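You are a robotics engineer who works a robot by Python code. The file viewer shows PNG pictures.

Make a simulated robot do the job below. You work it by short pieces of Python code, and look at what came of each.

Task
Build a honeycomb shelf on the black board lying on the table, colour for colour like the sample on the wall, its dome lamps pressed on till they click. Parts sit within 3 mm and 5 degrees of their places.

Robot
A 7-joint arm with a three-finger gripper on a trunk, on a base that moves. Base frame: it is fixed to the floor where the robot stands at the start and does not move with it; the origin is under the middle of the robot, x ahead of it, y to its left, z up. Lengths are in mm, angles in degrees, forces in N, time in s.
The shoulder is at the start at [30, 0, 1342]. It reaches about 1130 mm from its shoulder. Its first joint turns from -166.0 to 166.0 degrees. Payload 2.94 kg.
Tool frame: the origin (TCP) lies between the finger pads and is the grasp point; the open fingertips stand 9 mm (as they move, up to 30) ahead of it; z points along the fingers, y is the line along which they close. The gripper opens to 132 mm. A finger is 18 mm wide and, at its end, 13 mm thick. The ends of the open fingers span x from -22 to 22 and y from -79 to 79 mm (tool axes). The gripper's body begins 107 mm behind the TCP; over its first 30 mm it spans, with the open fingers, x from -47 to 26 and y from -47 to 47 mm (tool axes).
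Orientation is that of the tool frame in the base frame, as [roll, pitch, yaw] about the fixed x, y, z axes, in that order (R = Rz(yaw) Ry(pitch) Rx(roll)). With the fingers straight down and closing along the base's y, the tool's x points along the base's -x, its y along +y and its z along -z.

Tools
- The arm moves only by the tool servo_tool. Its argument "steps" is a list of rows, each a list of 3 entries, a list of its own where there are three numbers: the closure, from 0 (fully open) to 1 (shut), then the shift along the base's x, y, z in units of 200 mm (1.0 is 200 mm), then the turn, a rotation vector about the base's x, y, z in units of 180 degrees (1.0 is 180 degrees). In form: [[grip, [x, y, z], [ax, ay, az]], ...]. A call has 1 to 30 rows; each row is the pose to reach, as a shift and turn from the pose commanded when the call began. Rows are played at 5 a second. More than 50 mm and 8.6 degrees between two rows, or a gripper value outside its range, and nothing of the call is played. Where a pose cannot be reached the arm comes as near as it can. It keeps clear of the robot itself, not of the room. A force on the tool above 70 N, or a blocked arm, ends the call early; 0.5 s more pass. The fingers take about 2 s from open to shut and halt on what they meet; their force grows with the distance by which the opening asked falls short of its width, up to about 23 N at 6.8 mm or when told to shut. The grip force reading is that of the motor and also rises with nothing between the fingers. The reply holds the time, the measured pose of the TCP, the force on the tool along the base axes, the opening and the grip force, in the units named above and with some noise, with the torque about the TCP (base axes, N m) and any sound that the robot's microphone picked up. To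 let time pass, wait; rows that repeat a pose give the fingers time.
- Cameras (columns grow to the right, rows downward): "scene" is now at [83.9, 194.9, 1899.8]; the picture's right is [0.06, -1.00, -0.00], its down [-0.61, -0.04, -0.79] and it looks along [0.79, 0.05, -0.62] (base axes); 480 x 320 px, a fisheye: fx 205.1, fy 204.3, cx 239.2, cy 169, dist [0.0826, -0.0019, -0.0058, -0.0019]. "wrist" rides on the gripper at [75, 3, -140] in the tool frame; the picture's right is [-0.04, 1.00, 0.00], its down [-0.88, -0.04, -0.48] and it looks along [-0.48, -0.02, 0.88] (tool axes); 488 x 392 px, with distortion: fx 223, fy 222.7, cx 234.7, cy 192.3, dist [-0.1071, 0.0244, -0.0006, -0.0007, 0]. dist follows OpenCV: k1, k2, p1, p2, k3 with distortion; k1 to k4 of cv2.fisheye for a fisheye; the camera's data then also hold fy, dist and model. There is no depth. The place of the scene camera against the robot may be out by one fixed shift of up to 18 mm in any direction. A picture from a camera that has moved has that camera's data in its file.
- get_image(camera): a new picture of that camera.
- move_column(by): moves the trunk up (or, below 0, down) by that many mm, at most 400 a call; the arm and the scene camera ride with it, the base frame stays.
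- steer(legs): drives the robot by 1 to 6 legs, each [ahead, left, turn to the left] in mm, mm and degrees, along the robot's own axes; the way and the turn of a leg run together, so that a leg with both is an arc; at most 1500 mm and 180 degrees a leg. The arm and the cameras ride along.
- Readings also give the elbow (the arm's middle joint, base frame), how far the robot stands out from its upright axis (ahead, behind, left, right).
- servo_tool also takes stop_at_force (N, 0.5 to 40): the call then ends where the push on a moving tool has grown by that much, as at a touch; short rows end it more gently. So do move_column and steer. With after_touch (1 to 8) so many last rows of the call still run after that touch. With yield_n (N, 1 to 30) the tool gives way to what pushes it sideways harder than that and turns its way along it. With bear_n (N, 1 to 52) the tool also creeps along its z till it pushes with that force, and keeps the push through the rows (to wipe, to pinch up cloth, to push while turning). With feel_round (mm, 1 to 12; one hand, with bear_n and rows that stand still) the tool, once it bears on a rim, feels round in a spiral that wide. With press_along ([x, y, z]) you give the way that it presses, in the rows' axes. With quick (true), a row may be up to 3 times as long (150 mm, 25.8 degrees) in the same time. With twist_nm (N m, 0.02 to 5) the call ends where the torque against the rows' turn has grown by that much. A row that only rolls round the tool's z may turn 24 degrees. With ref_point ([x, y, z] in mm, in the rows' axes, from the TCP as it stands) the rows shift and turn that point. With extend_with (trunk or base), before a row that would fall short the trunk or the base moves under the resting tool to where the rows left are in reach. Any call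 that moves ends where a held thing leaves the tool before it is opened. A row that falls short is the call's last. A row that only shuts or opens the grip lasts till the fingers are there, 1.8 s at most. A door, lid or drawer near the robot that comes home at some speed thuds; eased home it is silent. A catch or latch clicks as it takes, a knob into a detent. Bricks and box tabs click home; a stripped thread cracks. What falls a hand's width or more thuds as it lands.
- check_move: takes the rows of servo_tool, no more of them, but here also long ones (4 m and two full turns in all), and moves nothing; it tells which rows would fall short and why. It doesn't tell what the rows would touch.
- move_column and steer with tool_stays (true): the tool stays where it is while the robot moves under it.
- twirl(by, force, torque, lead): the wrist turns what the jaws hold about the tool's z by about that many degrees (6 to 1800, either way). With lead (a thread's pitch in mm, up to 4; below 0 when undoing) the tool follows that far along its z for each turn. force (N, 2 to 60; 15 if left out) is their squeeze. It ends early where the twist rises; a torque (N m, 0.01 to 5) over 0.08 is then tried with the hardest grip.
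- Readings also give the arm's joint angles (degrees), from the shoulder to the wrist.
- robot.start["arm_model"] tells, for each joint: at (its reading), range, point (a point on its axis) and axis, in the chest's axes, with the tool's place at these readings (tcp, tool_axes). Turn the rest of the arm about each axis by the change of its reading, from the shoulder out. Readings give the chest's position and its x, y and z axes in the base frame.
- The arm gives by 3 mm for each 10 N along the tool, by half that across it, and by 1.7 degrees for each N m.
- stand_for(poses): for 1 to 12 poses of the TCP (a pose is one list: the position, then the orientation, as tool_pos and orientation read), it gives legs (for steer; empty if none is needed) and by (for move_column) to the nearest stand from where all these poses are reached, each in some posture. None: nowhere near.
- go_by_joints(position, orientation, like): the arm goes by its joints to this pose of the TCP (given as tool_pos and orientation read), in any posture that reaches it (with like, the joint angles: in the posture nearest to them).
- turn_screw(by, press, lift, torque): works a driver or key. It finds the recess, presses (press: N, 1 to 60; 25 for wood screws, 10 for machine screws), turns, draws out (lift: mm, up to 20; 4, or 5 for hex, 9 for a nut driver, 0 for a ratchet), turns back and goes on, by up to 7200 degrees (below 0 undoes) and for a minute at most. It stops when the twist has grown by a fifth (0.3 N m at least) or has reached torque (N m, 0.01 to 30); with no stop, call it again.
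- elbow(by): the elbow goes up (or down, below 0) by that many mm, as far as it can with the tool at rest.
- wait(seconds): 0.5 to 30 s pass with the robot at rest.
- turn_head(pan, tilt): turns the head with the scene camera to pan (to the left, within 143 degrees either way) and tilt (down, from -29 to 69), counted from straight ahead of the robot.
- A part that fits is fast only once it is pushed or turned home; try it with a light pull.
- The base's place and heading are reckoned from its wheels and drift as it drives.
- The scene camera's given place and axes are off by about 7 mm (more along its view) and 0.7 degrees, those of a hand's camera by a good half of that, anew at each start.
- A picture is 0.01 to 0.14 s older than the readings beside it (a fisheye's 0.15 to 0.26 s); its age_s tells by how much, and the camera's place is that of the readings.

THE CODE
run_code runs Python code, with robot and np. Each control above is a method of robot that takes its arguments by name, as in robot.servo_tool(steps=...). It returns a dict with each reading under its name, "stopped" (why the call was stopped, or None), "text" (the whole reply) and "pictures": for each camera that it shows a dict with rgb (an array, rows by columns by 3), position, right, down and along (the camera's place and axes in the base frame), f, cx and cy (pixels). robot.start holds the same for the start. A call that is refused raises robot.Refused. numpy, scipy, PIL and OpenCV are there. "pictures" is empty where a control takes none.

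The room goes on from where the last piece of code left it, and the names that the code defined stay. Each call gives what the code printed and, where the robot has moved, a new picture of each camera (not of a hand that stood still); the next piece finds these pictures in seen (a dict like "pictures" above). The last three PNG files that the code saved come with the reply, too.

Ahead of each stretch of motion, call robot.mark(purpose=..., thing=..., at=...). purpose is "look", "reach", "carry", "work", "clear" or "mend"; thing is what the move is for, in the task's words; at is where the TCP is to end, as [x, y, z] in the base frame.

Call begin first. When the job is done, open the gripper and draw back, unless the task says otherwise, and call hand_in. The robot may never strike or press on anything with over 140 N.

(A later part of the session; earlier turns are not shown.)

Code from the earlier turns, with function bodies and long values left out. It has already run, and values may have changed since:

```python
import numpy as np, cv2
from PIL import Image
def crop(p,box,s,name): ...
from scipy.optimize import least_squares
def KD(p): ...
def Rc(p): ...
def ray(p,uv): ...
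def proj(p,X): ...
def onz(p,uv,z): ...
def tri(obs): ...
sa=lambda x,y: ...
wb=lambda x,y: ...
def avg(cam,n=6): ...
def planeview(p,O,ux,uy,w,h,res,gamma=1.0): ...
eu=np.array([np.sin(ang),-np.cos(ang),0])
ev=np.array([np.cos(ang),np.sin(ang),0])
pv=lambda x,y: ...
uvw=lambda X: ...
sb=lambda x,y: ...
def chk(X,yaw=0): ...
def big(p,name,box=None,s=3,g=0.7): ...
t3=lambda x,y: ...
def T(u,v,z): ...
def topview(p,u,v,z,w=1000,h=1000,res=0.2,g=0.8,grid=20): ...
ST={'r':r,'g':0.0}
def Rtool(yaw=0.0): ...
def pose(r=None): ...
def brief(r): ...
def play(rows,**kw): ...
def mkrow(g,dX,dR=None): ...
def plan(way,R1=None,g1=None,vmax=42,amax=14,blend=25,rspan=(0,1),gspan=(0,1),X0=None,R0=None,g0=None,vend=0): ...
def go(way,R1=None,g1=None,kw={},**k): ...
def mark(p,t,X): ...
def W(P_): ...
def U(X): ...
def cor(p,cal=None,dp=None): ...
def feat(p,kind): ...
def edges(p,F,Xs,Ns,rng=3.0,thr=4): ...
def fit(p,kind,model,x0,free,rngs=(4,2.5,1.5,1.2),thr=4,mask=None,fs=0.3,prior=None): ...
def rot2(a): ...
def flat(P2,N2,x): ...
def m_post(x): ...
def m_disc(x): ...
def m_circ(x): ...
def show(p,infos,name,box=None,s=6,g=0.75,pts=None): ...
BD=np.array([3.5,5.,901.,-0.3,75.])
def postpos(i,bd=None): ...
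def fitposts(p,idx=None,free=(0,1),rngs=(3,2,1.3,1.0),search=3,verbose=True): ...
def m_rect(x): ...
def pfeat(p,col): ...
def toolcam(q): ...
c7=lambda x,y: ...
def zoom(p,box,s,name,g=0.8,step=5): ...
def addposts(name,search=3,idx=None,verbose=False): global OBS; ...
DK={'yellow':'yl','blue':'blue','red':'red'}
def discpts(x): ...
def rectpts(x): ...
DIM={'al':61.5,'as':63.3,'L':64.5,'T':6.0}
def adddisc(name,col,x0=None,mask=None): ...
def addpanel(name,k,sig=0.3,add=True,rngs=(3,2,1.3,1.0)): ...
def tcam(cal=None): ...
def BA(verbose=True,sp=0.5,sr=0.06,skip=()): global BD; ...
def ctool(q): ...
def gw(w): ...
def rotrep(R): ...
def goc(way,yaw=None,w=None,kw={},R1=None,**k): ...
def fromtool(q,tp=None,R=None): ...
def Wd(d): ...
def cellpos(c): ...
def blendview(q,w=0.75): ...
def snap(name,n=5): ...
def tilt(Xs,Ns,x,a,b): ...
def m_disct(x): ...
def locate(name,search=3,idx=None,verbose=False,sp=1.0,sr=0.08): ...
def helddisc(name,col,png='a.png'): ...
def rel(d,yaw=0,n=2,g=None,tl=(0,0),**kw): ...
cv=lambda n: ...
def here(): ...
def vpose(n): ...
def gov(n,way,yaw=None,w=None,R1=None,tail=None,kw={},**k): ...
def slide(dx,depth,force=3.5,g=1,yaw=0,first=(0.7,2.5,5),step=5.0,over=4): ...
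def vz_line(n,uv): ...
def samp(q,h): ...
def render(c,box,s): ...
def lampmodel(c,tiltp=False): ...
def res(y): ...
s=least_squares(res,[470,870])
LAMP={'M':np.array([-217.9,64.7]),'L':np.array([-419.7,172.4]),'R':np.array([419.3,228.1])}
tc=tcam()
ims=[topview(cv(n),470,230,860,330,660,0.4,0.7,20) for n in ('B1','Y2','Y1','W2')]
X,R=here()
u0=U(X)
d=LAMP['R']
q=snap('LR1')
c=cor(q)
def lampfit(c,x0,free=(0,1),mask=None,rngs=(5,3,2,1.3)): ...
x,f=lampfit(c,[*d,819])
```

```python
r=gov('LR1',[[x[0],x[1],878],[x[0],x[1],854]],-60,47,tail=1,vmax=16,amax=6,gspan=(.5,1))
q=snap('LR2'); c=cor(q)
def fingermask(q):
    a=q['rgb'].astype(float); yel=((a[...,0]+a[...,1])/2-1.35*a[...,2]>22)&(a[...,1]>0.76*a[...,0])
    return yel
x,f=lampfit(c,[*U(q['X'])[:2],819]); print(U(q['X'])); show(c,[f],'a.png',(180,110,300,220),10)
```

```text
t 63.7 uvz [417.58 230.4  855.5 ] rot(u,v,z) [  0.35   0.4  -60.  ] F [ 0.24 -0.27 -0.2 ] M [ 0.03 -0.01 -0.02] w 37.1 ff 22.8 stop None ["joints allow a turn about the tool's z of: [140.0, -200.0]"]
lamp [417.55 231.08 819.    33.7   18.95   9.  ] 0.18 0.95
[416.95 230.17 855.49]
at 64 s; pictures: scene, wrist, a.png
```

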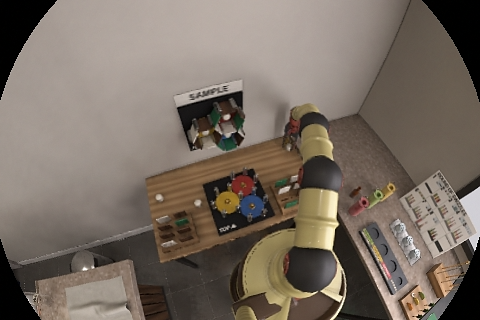

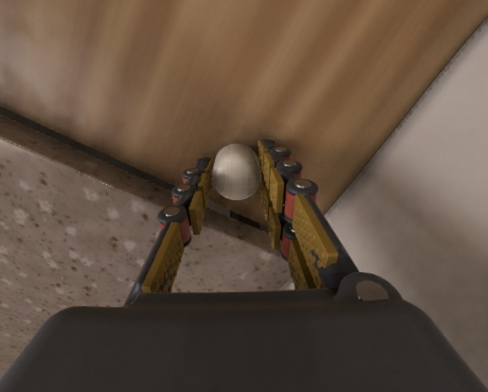

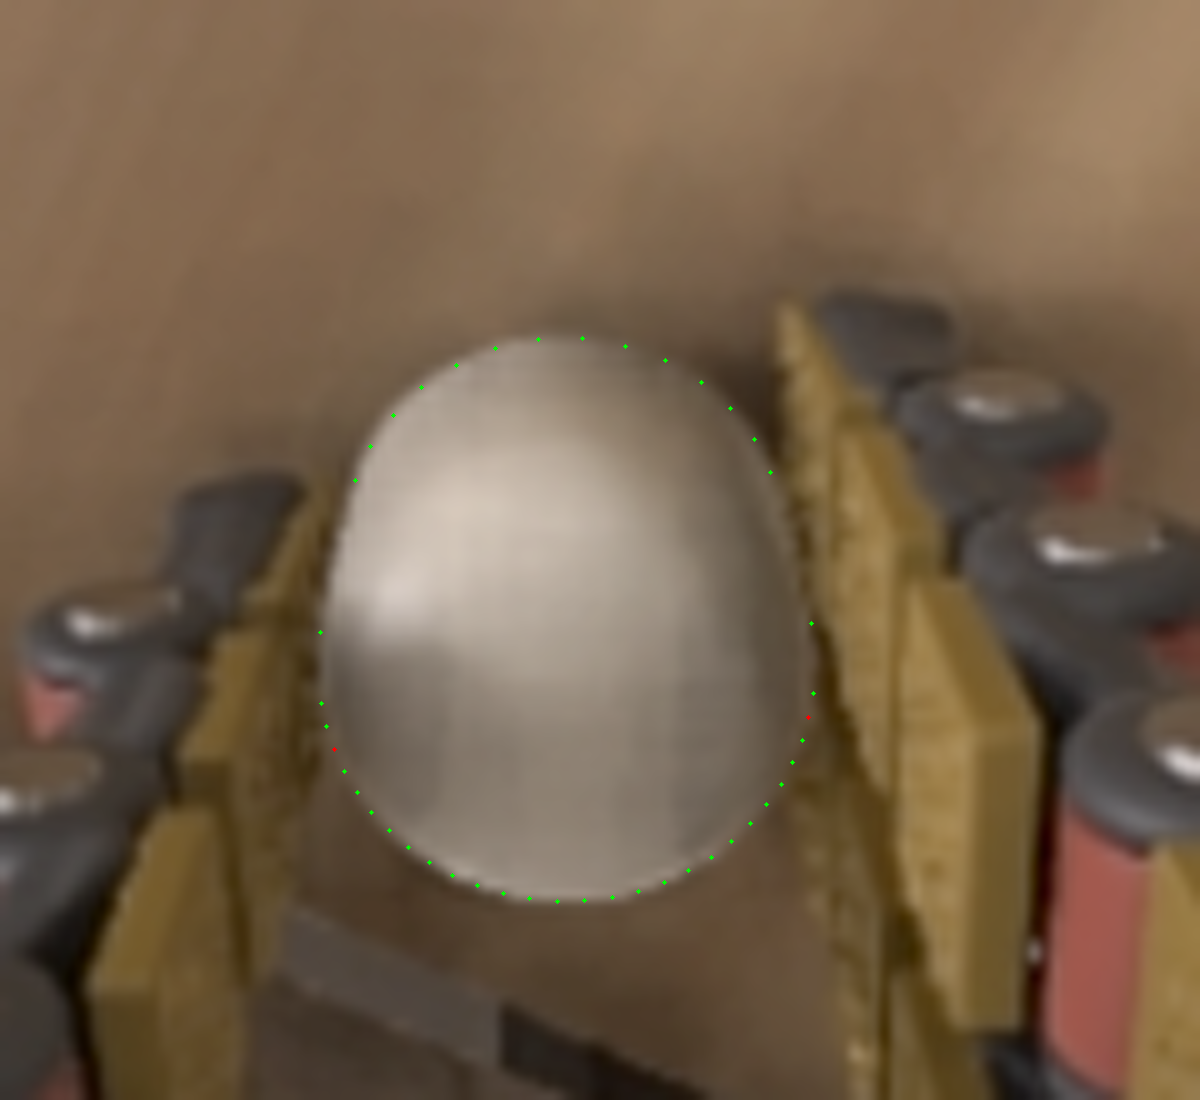

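```python
X,R=vpose('LR2'); u0=U(X); LZ=u0[2]-819; off=x[:2]-u0[:2]; c=cellpos('red')+[-.45,.7]-off
mark('carry','dome lamp',W([*c,883]))
gov('LR2',[[u0[0],u0[1],920],[u0[0]-60,u0[1]-40,965],[c[0],c[1],965],[c[0],c[1],905]],-60.6,blend=25)
def heldlamp(name,col,LZ,png='a.png'):
    c,inf=locate(name); t=U(vpose(name)[0]); cp=cellpos(col)
    xd,fd=fit(c,DK[col],m_disc,np.r_[cp,BD[2]-60.7,BD[3],DIM['al'],DIM['al']+1.88],(0,1,3),rngs=(2.5,1.5,1.2)); print('disc off',xd[:2]-cp,'ang',xd[3]-BD[3],'%.2f %.2f'%(fd['rms'],fd['frac']))
    x,f=lampfit(c,[t[0],t[1],t[2]-LZ]); print('lamp - peg',x[:2]-xd[:2],'bottom over peg top',x[2]-xd[2]-20,'in tool',x[:2]-t[:2])
    show(c,inf+[fd,f],png,(110,45,370,260),5); return x,xd
snap('LR3'); x,xd=heldlamp('LR3','red',LZ)
```

```text
t 68.2 uvz [ 43.53  73.78 902.1 ] rot(u,v,z) [ -0.3   -0.31 -60.6 ] F [-0.07  0.12 -0.2 ] M [ 0.    0.01 -0.02] w 37.1 ff 22.9 stop None ["joints allow a turn about the tool's z of: [110.0, -230.0]"]
LR3 posts [0, 1, 6, 8, 9, 10] dp [ 0.25 -0.44 -0.25] [-0.02 -0.02  0.04] rms 0.15
disc off [0.24 0.99] ang -0.2825102964151902 0.36 0.66
lamp [ 44.41  74.44 865.54  33.7   18.95   9.  ] 0.27 0.91
lamp - peg [-1.56 -2.1 ] bottom over peg top 4.287277925678723 in tool [0.79 0.75]
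at 68 s; pictures: scene, wrist, a.png
```

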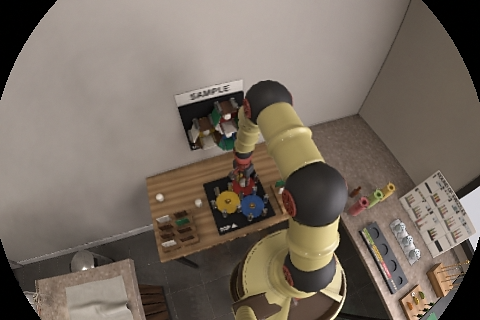

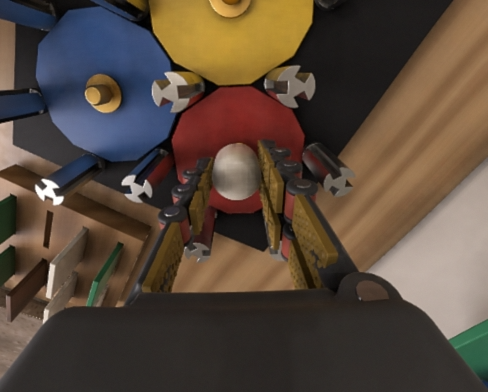

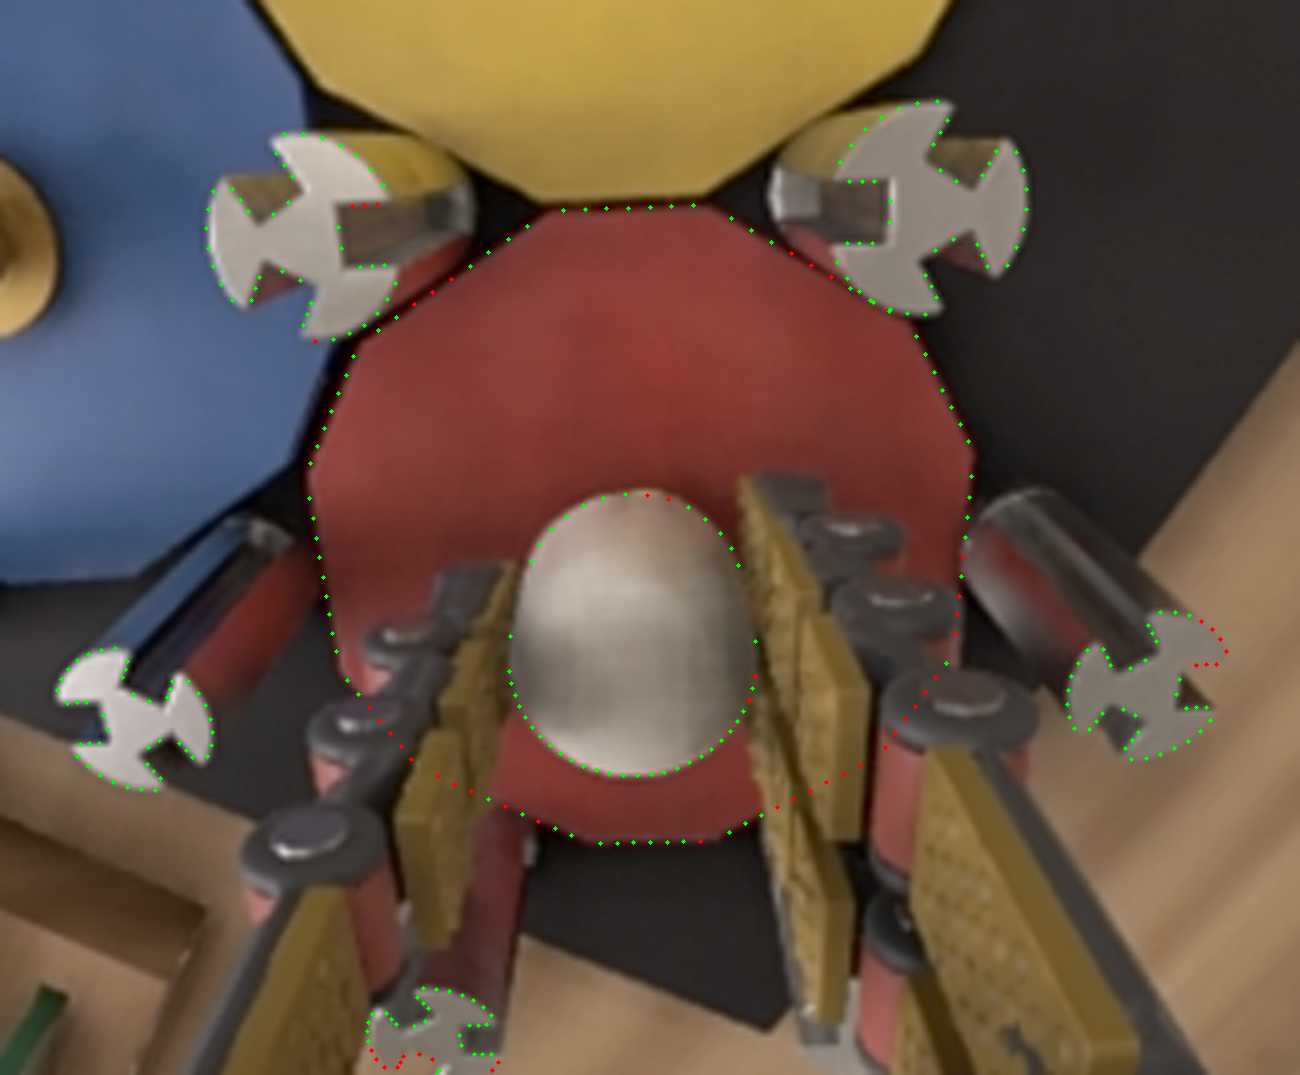

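```python
rel([1.15,1.8,-1.5],0,n=2)
snap('LR4'); x,xd=heldlamp('LR4','red',LZ)
c=cv('LR4')
for col in ('yellow','blue'):
    cp=cellpos(col); xx,fd=fit(c,DK[col],m_disc,np.r_[cp,BD[2]-60.7,BD[3],DIM['al'],DIM['al']+1.88],(0,1,2,3),rngs=(2.5,1.5,1.2)); print(col,xx[:2]-cp,xx[2]-BD[2],xx[3]-BD[3],fd['rms'],fd['frac'])
```

```text
t 68.9 uvz [ 45.21  76.34 902.  ] rot(u,v,z) [ -0.35  -0.4  -60.6 ] F [-0.02 -0.1  -0.4 ] M [0.   0.01 0.02] w 37.1 ff 22.6 stop None ["joints allow a turn about the tool's z of: [110.0, -230.0]"]
LR4 posts [0, 1, 8, 9, 10] dp [ 0.38 -1.69 -0.53] [-0.   -0.01  0.06] rms 0.18
disc off [0.13 0.87] ang -0.11843398088565327 0.30 0.60
lamp [ 46.18  75.97 864.91  33.7   18.95   9.  ] 0.29 0.98
lamp - peg [ 0.32 -0.44] bottom over peg top 3.661598433183485 in tool [0.7  0.74]
yellow [0.5  0.18] -61.191573988553046 0.1755012012598121 0.17796901087910882 0.4479166666666667
blue [ 0.55 -2.05] -61.900214681669695 0.36773471253487977 0.2301760191475234 0.90625
at 69 s; pictures: scene, wrist, a.png
```

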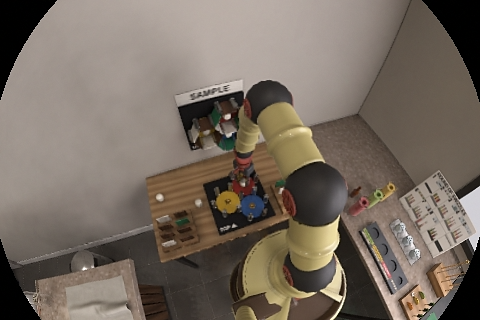

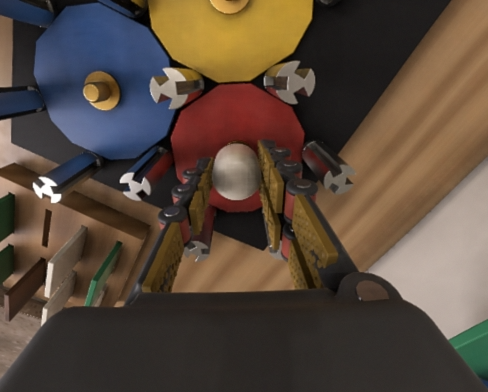

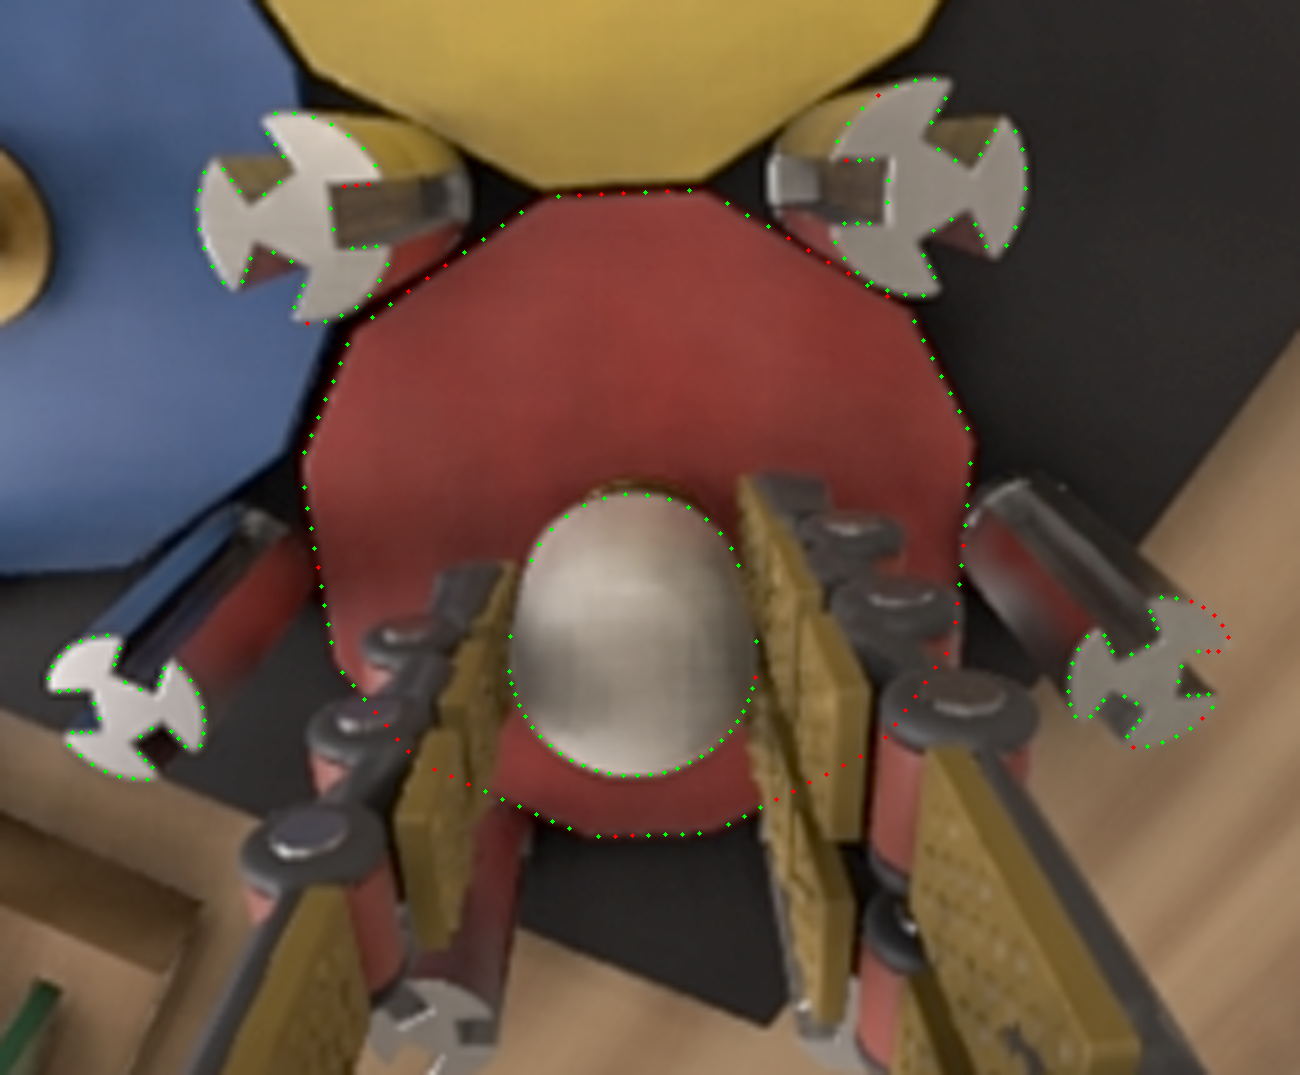

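```python
mark('work','dome lamp',W([*cellpos('red'),883]))
play([mkrow(1,Wd([-0.35,0.3,-z])) for z in np.arange(2,23,2.0)],stop_at_force=6)
snap('LR5'); x,xd=heldlamp('LR5','red',LZ)
```

```text
t 71.9 uvz [ 45.69  75.4  883.3 ] rot(u,v,z) [ -0.45  -0.35 -60.6 ] F [-1.68 -1.33  0.1 ] M [-0.02  0.09 -0.02] w 36.6 ff 22.8 stop stopped in row 11: the force on the tool changed by as much as was asked; the commanded pose now lies on the row's line, as far along as the tool got ["joints allow a turn about the tool's z of: [110.0, -230.0]", 'heard: snap', "stopped in row 11: the force on the tool changed by as much as was asked; the commanded pose now lies on the row's line, as far along as the tool got"]
LR5 posts [0, 1, 6, 8, 9, 10] dp [ 0.14 -0.04  0.04] [-0.   -0.03  0.03] rms 0.16
disc off [1.   0.54] ang 0.2290340090388337 0.35 0.73
lamp [ 46.72  76.64 846.3   33.7   18.95   9.  ] 0.32 0.93
lamp - peg [-0.02  0.55] bottom over peg top -14.951581834054991 in tool [0.71 0.64]
at 72 s; pictures: scene, wrist, a.png
```

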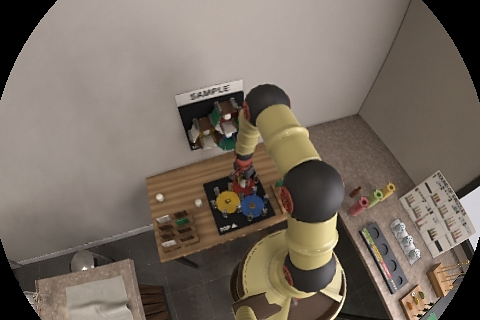

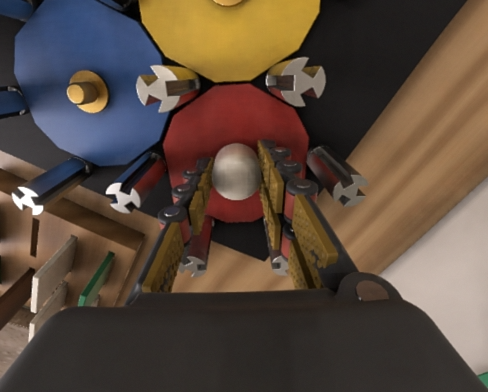

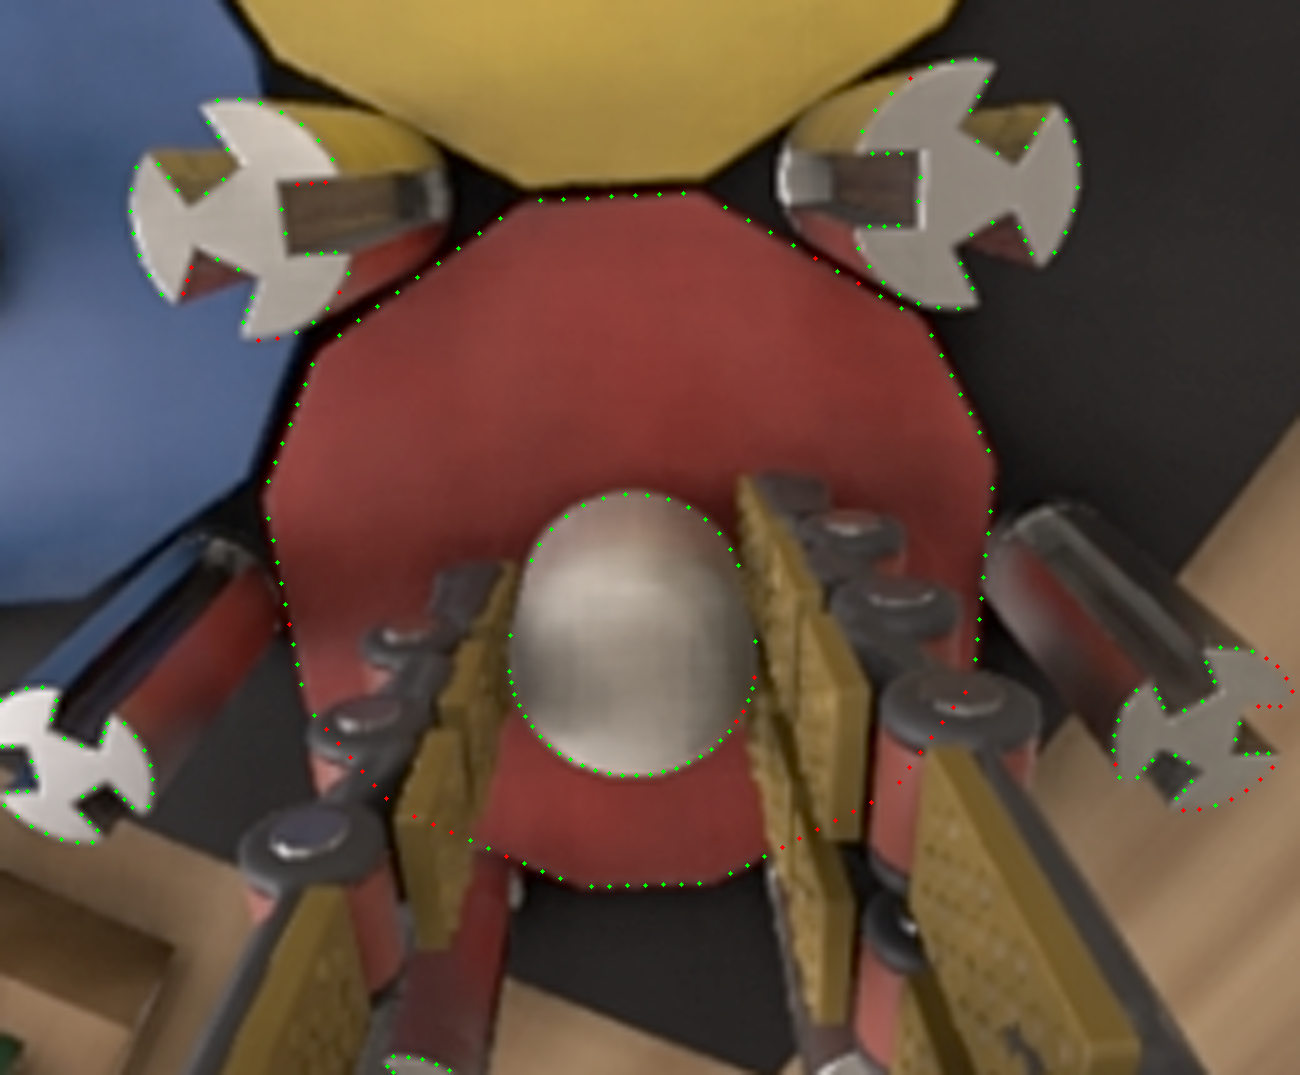

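```python
def discz(name,col):
    c,inf=locate(name); cp=cellpos(col)
    xx,fd=fit(c,DK[col],m_disc,np.r_[cp,BD[2]-60,BD[3],DIM['al'],DIM['al']+1.88],(0,1,2,3),rngs=(3,2,1.5,1.2)); t=U(vpose(name)[0])
    print(col,'off',xx[:2]-cp,'z %.2f'%(xx[2]-BD[2]),'below TCP %.2f'%(t[2]-xx[2]),'ang %.2f'%(xx[3]-BD[3]),'%.2f %.2f'%(fd['rms'],fd['frac'])); return xx
discz('LR5','red')
rel([-0.7,-0.6,3.5],0,n=2)
snap('LR6'); discz('LR6','red')
```

```text
LR5 posts [0, 1, 6, 8, 9, 10] dp [ 0.14 -0.04  0.04] [-0.   -0.03  0.03] rms 0.16
red off [1.01 0.55] z -60.77 below TCP 41.61 ang 0.21 0.36 0.73
t 72.5 uvz [ 45.16  76.56 886.5 ] rot(u,v,z) [ -0.41  -0.49 -60.6 ] F [-0.01 -2.06 -1.4 ] M [-0.1   0.08  0.  ] w 36.6 ff 22.5 stop None ["joints allow a turn about the tool's z of: [110.0, -230.0]"]
LR6 posts [0, 1, 6, 8, 9, 10] dp [ 1.01 -0.75 -1.  ] [-0.01 -0.03  0.05] rms 0.18
red off [0.73 0.78] z -57.43 below TCP 41.45 ang 0.43 0.36 0.64
at 72 s; pictures: scene, wrist
```

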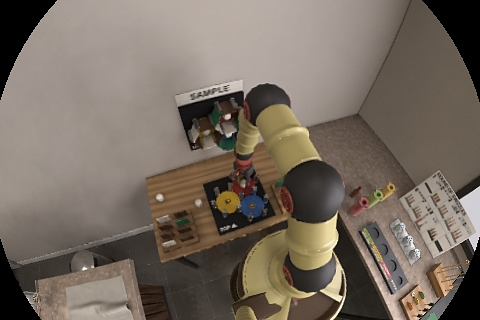

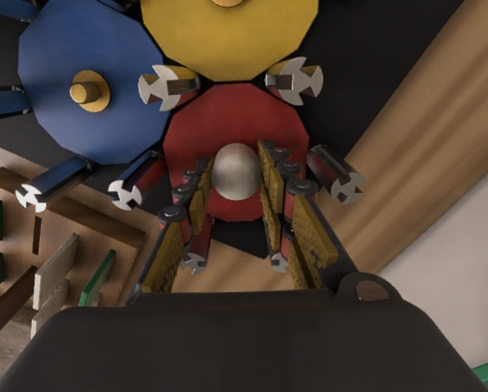

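```python
play([mkrow(1,Wd([-0.6,-0.9,-z])) for z in (1.5,3,4.5,6)],stop_at_force=6)
snap('LR7'); xx=discz('LR7','red'); assert xx[2]-BD[2]<-59.5
X,R=vpose('LR7'); u0=U(X); d=LAMP['M']
mark('clear','dome lamp',W([u0[0],u0[1],960]))
play([mkrow(gw(53),[0,0,0])])
mark('reach','dome lamp',W([d[0],d[1],854]))
gov('LR7',[[u0[0],u0[1],962],[d[0],d[1],962],[d[0],d[1],900]],-60.6,55,blend=25)
q=snap('LM1'); c=cor(q); x,f=lampfit(c,[*d,819]); print(U(q['X'])); show(c,[f],'a.png',(0,0,488,310),3)
```

```text
t 73.8 uvz [ 45.47  75.76 882.  ] rot(u,v,z) [  0.08  -0.29 -60.6 ] F [0.08 1.53 2.1 ] M [ 0.18 -0.06 -0.01] w 36.6 ff 22.8 stop None ["joints allow a turn about the tool's z of: [110.0, -230.0]"]
LR7 posts [0, 1, 8, 9, 10] dp [ 0.6  -0.83 -0.69] [ 0.01 -0.02 -0.02] rms 0.14
red off [0.11 0.75] z -60.93 below TCP 41.26 ang 1.05 0.38 0.70
t 74.8 uvz [ 44.75  75.33 882.6 ] rot(u,v,z) [  0.02  -0.38 -60.6 ] F [ 0.87 -0.22 -0.1 ] M [ 0.   -0.03  0.01] w 53.1 ff 0.0 stop None ['mean force: [0.5, 0.05, 0.96]', "joints allow a turn about the tool's z of: [110.0, -230.0]"]
t 77.8 uvz [-220.55   62.72  900.1 ] rot(u,v,z) [  0.02  -0.38 -60.6 ] F [-1.04  0.37  0.4 ] M [-0.01 -0.01  0.  ] w 53.8 ff 0.0 stop None ["joints allow a turn about the tool's z of: [80.0, -250.0]"]
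lamp [-217.96   64.7   819.     33.7    18.95    9.  ] 0.11 1.00
[-220.9    63.58  900.11]
at 78 s; pictures: scene, wrist, a.png
```

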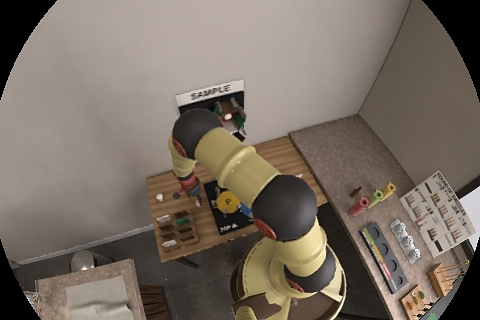

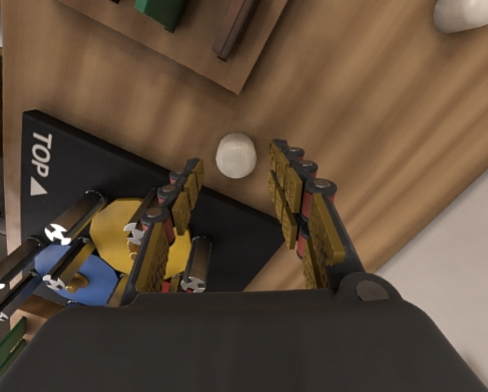

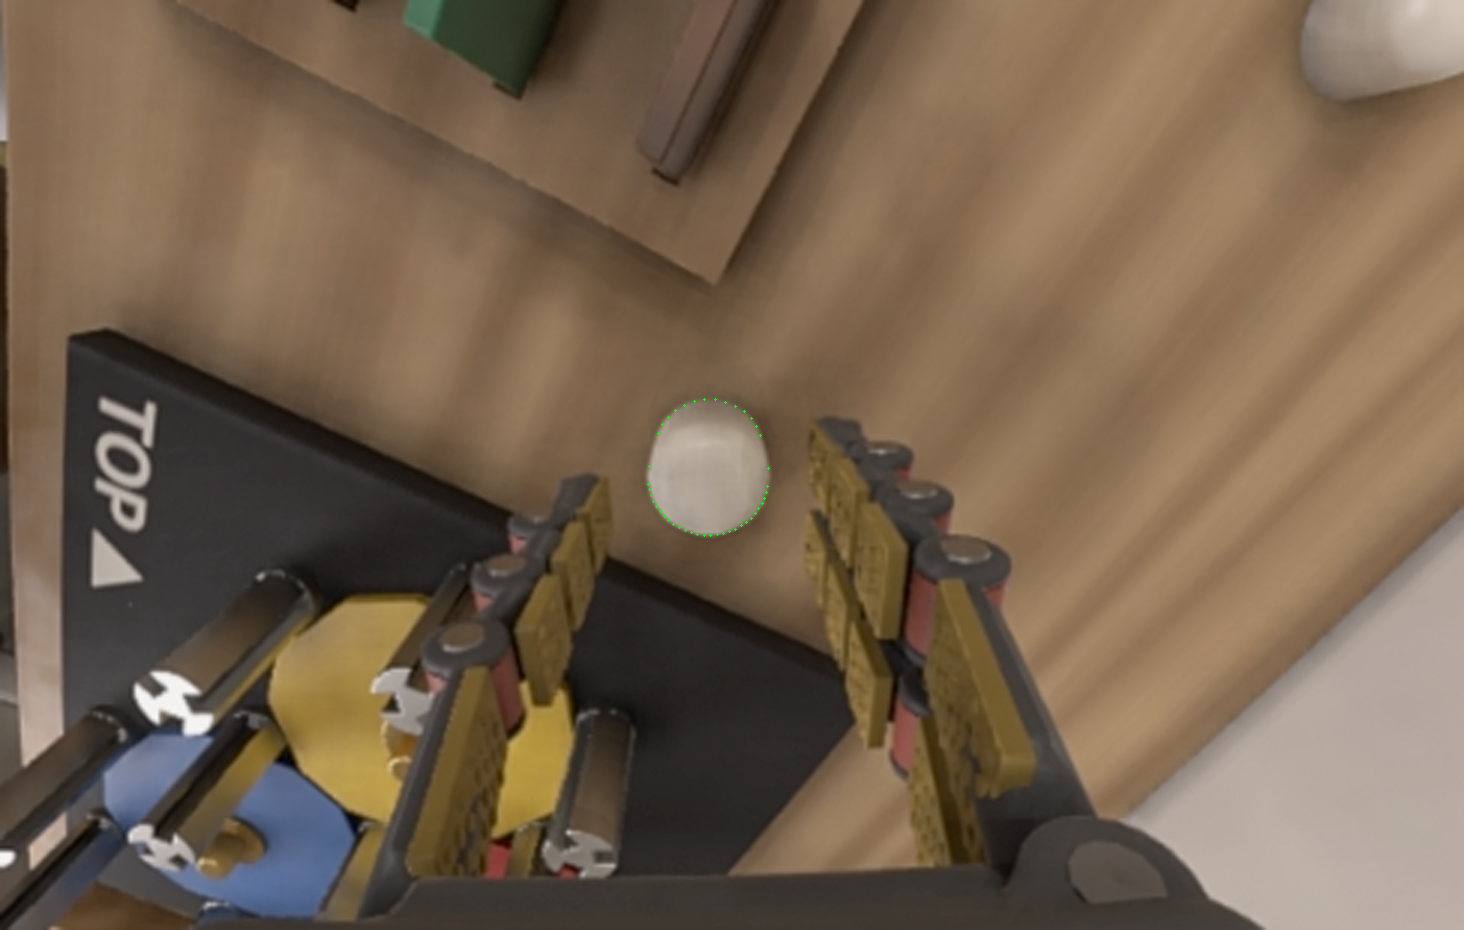

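```python
def takelamp(nm,x,col,pegoff):
    r=gov(nm+'1',[[x[0],x[1],878],[x[0],x[1],854.5]],-60.6,47,tail=1,vmax=16,amax=6,gspan=(.5,1))
    assert 35<r['gripper_width']<39
    q=snap(nm+'2'); x,f=lampfit(cor(q),[*U(q['X'])[:2],819]); u0=U(q['X']); LZ=u0[2]-819; off=x[:2]-u0[:2]; c=cellpos(col)+pegoff-off
    mark('carry','dome lamp',W([*c,883]))
    gov(nm+'2',[[u0[0],u0[1],965],[c[0],c[1],965],[c[0],c[1],861.3+7+LZ]],-60.6,blend=25)
    snap(nm+'3'); x,xd=heldlamp(nm+'3',col,LZ); return LZ,x,xd
LZ,x,xd=takelamp('LM',x,'blue',[.3,-1])
```

```text
t 80.4 uvz [-215.11   67.12  852.  ] rot(u,v,z) [ -0.41   0.12 -60.7 ] F [ 0.56  0.58 -0.1 ] M [0.01 0.03 0.01] w 37.3 ff 22.7 stop None ["joints allow a turn about the tool's z of: [80.0, -250.0]"]
lamp [-218.42   65.79  819.     33.7    18.95    9.  ] 0.16 0.95
t 83.8 uvz [ 48.71 -56.17 901.5 ] rot(u,v,z) [  0.35   0.4  -60.2 ] F [-0.97  0.25 -0.2 ] M [0.03 0.   0.01] w 37.3 ff 22.7 stop None ["joints allow a turn about the tool's z of: [280.0, -360.0]"]
LM3 posts [0, 1, 5, 10, 11, 12] dp [-0.   -0.44 -0.2 ] [-0.04 -0.01 -0.04] rms 0.10
disc off [ 0.23 -0.9 ] ang 0.21893661278981807 0.23 0.71
lamp [ 45.57 -57.34 867.74  33.7   18.95   9.  ] 0.19 0.73
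lamp - peg [ 1.04 -2.12] bottom over peg top 6.4900142483210175 in tool [-3.02 -1.25]
at 84 s; pictures: scene, wrist, a.png
```

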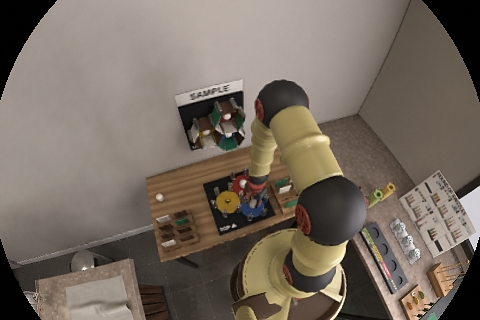

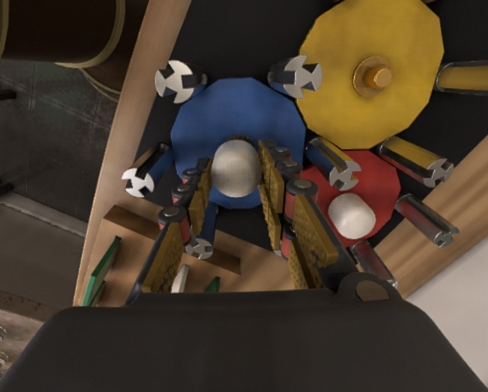

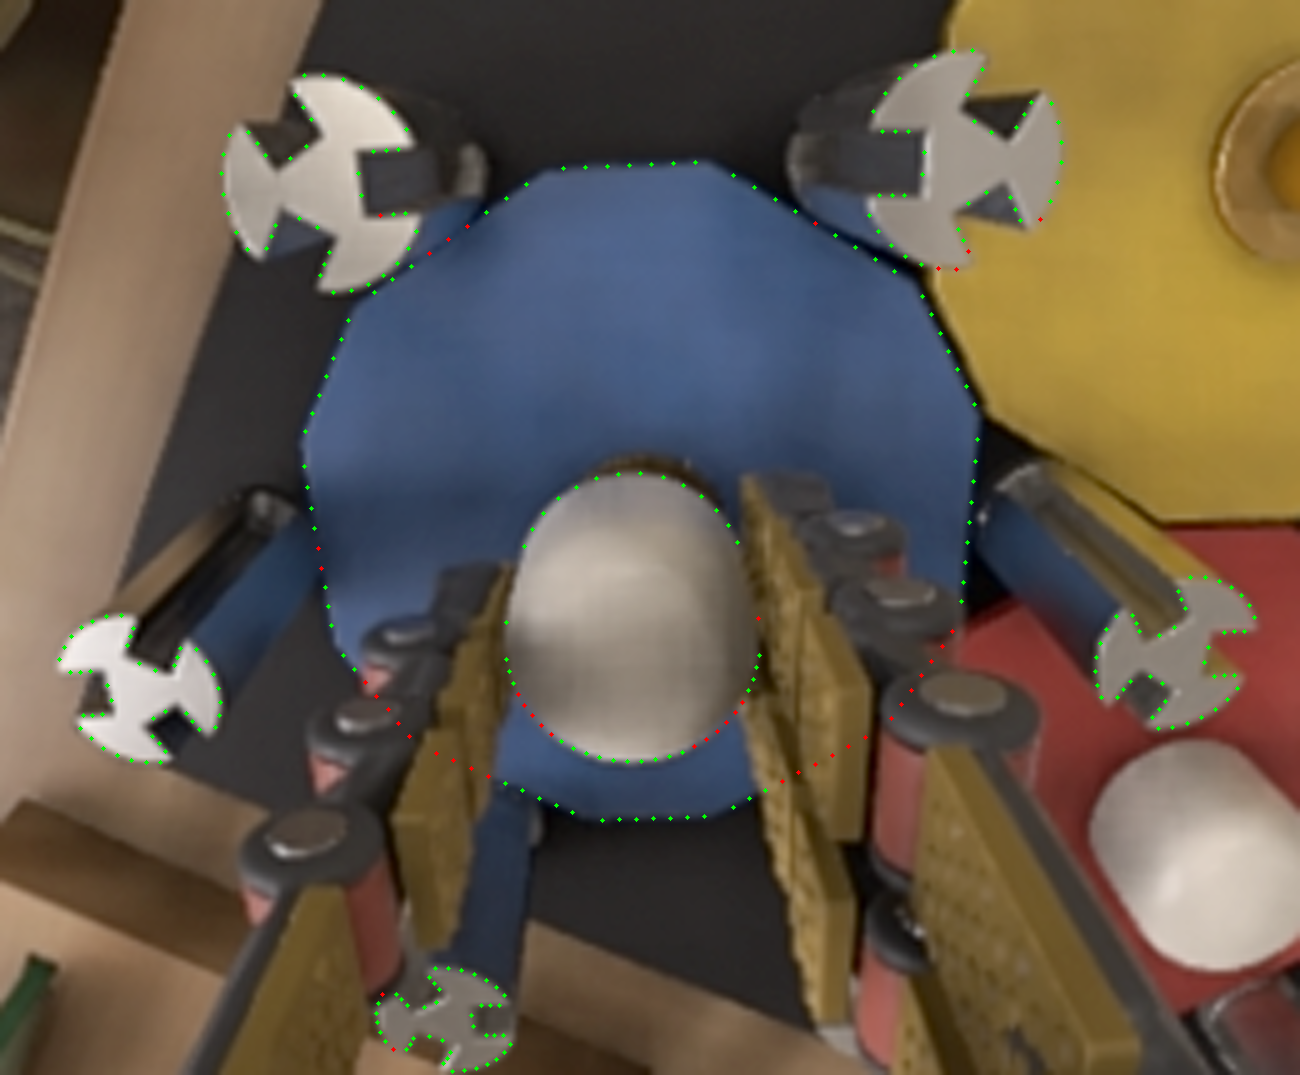

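```python
CMD={'X':U(vpose('LM3')[0])}; HIST=[]
_play=play
def play(rows,**kw):
    r=_play(rows,**kw); D=np.array([np.array(a[1])*200 for a in rows]); D=np.c_[D@eu,D@ev,D[:,2]]
    X=U(here()[0])
    if r['stopped']:
        z=X[2]-HIST[-1]['act'][2] if HIST else D[-1,2]; k=int(np.argmin(np.abs(D[:,2]-z))); CMD['X']=CMD['X']+np.r_[D[k,:2],0]; CMD['X'][2]=X[2]
    else: CMD['X']=CMD['X']+D[-1]
    HIST.append(dict(cmd=CMD['X'].copy(),act=X,d=D[-1],j=r['joint angles'],stop=bool(r['stopped']))); print('      err',X-CMD['X']); return r
def presslamp(nm,col,LZ,x,xd):
    o=x[:2]-xd[:2]; h=x[2]-xd[2]-20
    if np.linalg.norm(o)>0.8:
        rel([*(-0.75*o),min(0,3-h)],0,n=2); snap(nm+'4'); x,xd=heldlamp(nm+'4',col,LZ); o=x[:2]-xd[:2]; h=x[2]-xd[2]-20
    if np.linalg.norm(o)>1.3: print('still off'); return x,xd
    mark('work','dome lamp',W([*cellpos(col),883]))
    r=play([mkrow(1,Wd([*(-0.7*o),-z])) for z in np.arange(2,h+15+6,2.0)],stop_at_force=10)
    snap(nm+'5'); return heldlamp(nm+'5',col,LZ)
x,xd=presslamp('LM','blue',LZ,x,xd)
```

```text
t 84.6 uvz [ 50.05 -53.31 899.  ] rot(u,v,z) [  0.26   0.45 -60.2 ] F [ 0.32  0.44 -0.7 ] M [0.   0.01 0.04] w 37.3 ff 23.1 stop None ["joints allow a turn about the tool's z of: [280.0, -360.0]"]
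      err [1.13 1.24 1.54]
LM4 posts [0, 1, 5, 10, 11, 12] dp [-0.76 -0.32 -0.81] [-0.01  0.02 -0.05] rms 0.15
disc off [ 0.2  -1.01] ang 0.1492652461183276 0.27 0.74
lamp [ 45.04 -54.92 864.98  33.7   18.95   9.  ] 0.19 0.73
lamp - peg [0.55 0.41] bottom over peg top 3.732181876296977 in tool [-3.14 -1.34]
t 87.7 uvz [ 47.31 -52.72 881.3 ] rot(u,v,z) [  0.11   0.18 -60.3 ] F [-1.43  0.46  1.3 ] M [-0.13 -0.05 -0.03] w 37.3 ff 22.8 stop stopped in row 12: the force on the tool changed by as much as was asked; the commanded pose now lies on the row's line, as far along as the tool got ["joints allow a turn about the tool's z of: [280.0, -360.0]", 'heard: snap', "stopped in row 12: the force on the tool changed by as much as was asked; the commanded pose now lies on the row's line, as far along as the tool got"]
      err [-0.32  2.57  0.  ]
LM5 posts [0, 1, 5, 10, 11, 12] dp [-0.06 -0.54 -0.37] [ 0.04 -0.02  0.03] rms 0.12
disc off [0.19 0.65] ang 0.03649643578477779 0.24 0.78
lamp [ 43.81 -53.92 846.99  33.7   18.95   9.  ] 0.17 0.66
lamp - peg [-0.68 -0.25] bottom over peg top -14.260568045321179 in tool [-3.23 -1.17]
at 88 s; pictures: scene, wrist, a.png
```

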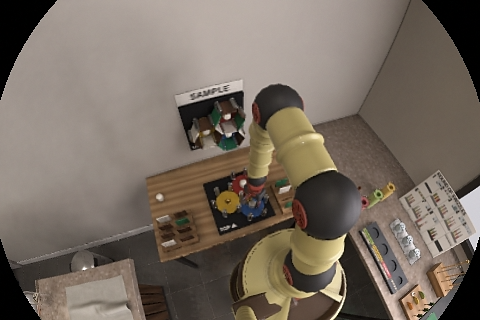

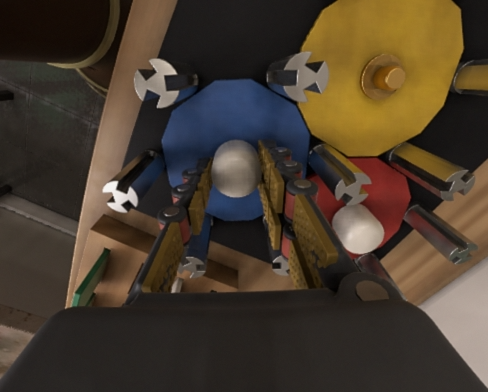

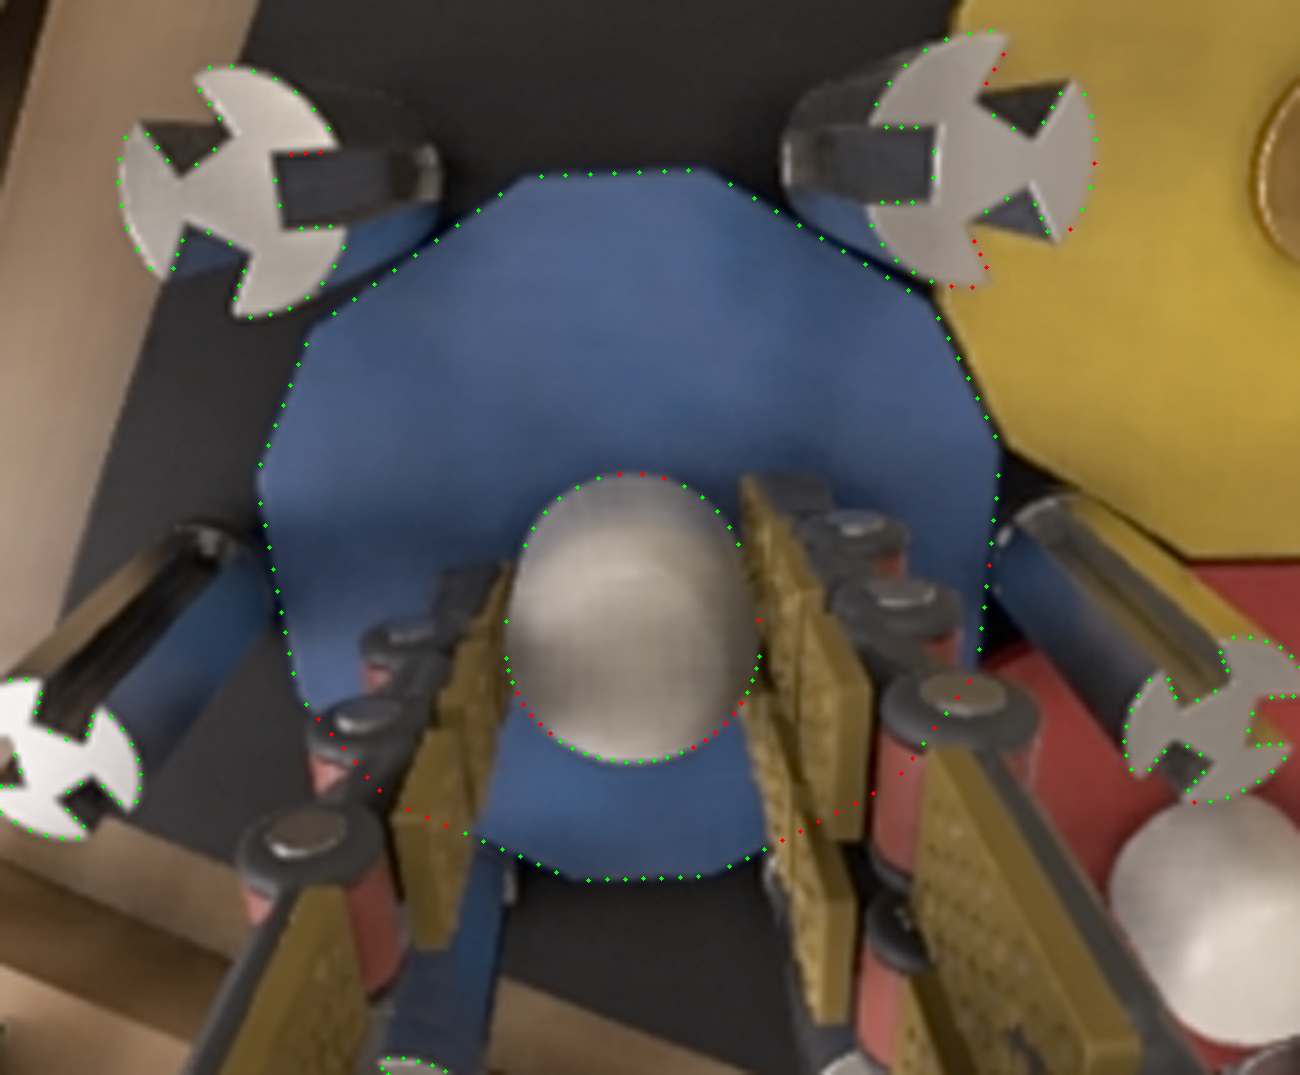

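```python
def pullcheck(nm,col):
    a=discz(nm+'5',col); cp=cellpos(col)
    rel([*(0.5*(cp-a[:2])),3.2],0,n=2); snap(nm+'6'); b=discz(nm+'6',col)
    rise=U(vpose(nm+'6')[0])[2]-U(vpose(nm+'5')[0])[2]; print('hand rose %.1f disc rose %.1f'%(rise,b[2]-a[2]))
    play([mkrow(1,Wd([*(0.6*(cp-b[:2])),-z])) for z in (1.5,3,4.5,6)],stop_at_force=5)
    snap(nm+'7'); c=discz(nm+'7',col); return (b[2]-a[2])>0.6*rise and c[2]-BD[2]<-59.5
ok=pullcheck('LM','blue'); print(ok); assert ok
X,R=vpose('LM7'); u0=U(X); d=LAMP['L']
mark('clear','dome lamp',W([u0[0],u0[1],960]))
play([mkrow(gw(53),[0,0,0])])
mark('reach','dome lamp',W([d[0],d[1],854]))
gov('LM7',[[u0[0],u0[1],965],[d[0],d[1],965],[d[0],d[1],900]],-60.6,55,blend=25)
q=snap('LL1'); c=cor(q); x,f=lampfit(c,[*d,819]); print(U(q['X'])); show(c,[f],'a.png',(0,0,488,310),3)
```

```text
LM5 posts [0, 1, 5, 10, 11, 12] dp [-0.06 -0.54 -0.37] [ 0.04 -0.02  0.03] rms 0.12
blue off [0.23 0.65] z -61.14 below TCP 39.50 ang 0.10 0.18 0.77
t 88.4 uvz [ 46.68 -54.41 885.  ] rot(u,v,z) [  0.35   0.4  -60.2 ] F [-0.29  0.9  -1.1 ] M [ 0.08 -0.02  0.04] w 37.3 ff 23.0 stop None ["joints allow a turn about the tool's z of: [280.0, -360.0]"]
      err [-0.78  0.7   1.11]
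LM6 posts [0, 1, 5, 9, 10, 11, 12] dp [ 0.2  -0.06 -1.09] [ 0.01 -0.03 -0.03] rms 0.19
blue off [ 0.07 -0.74] z -57.27 below TCP 39.22 ang 0.13 0.21 0.72
hand rose 3.6 disc rose 3.9
t 90.0 uvz [ 47.04 -53.78 880.2 ] rot(u,v,z) [  0.11   0.18 -60.2 ] F [0.1  0.39 1.3 ] M [-0.1  -0.06 -0.01] w 37.3 ff 23.2 stop stopped in row 4: the force on the tool changed by as much as was asked; the commanded pose now lies on the row's line, as far along as the tool got ["joints allow a turn about the tool's z of: [280.0, -360.0]", "stopped in row 4: the force on the tool changed by as much as was asked; the commanded pose now lies on the row's line, as far along as the tool got"]
      err [-0.84  0.99  0.  ]
LM7 posts [0, 1, 5, 10, 11, 12] dp [ 0.1  -0.31 -0.1 ] [ 0.02 -0.05 -0.03] rms 0.13
blue off [-0.14 -0.55] z -61.19 below TCP 39.43 ang 0.12 0.19 0.74
True
t 90.9 uvz [ 47.07 -54.1  879.8 ] rot(u,v,z) [  0.11   0.18 -60.2 ] F [0.22 1.28 0.1 ] M [-0.01  0.01  0.01] w 53.6 ff 0.1 stop None ['mean force: [0.35, 0.21, 0.5]', "joints allow a turn about the tool's z of: [280.0, -360.0]"]
      err [-0.82  0.66 -0.4 ]
t 96.0 uvz [-419.91  174.54  901.8 ] rot(u,v,z) [  0.09  -0.05 -60.7 ] F [-0.83 -0.41 -0.2 ] M [ 0.01  0.01 -0.02] w 54.5 ff 0.1 stop None ["joints allow a turn about the tool's z of: [70.0, -260.0]"]
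      err [-1.42  2.19  2.12]
lamp [-419.82  174.21  819.     33.7    18.95    9.  ] 0.11 1.00
[-420.37  173.91  902.23]
at 96 s; pictures: scene, wrist, a.png
```

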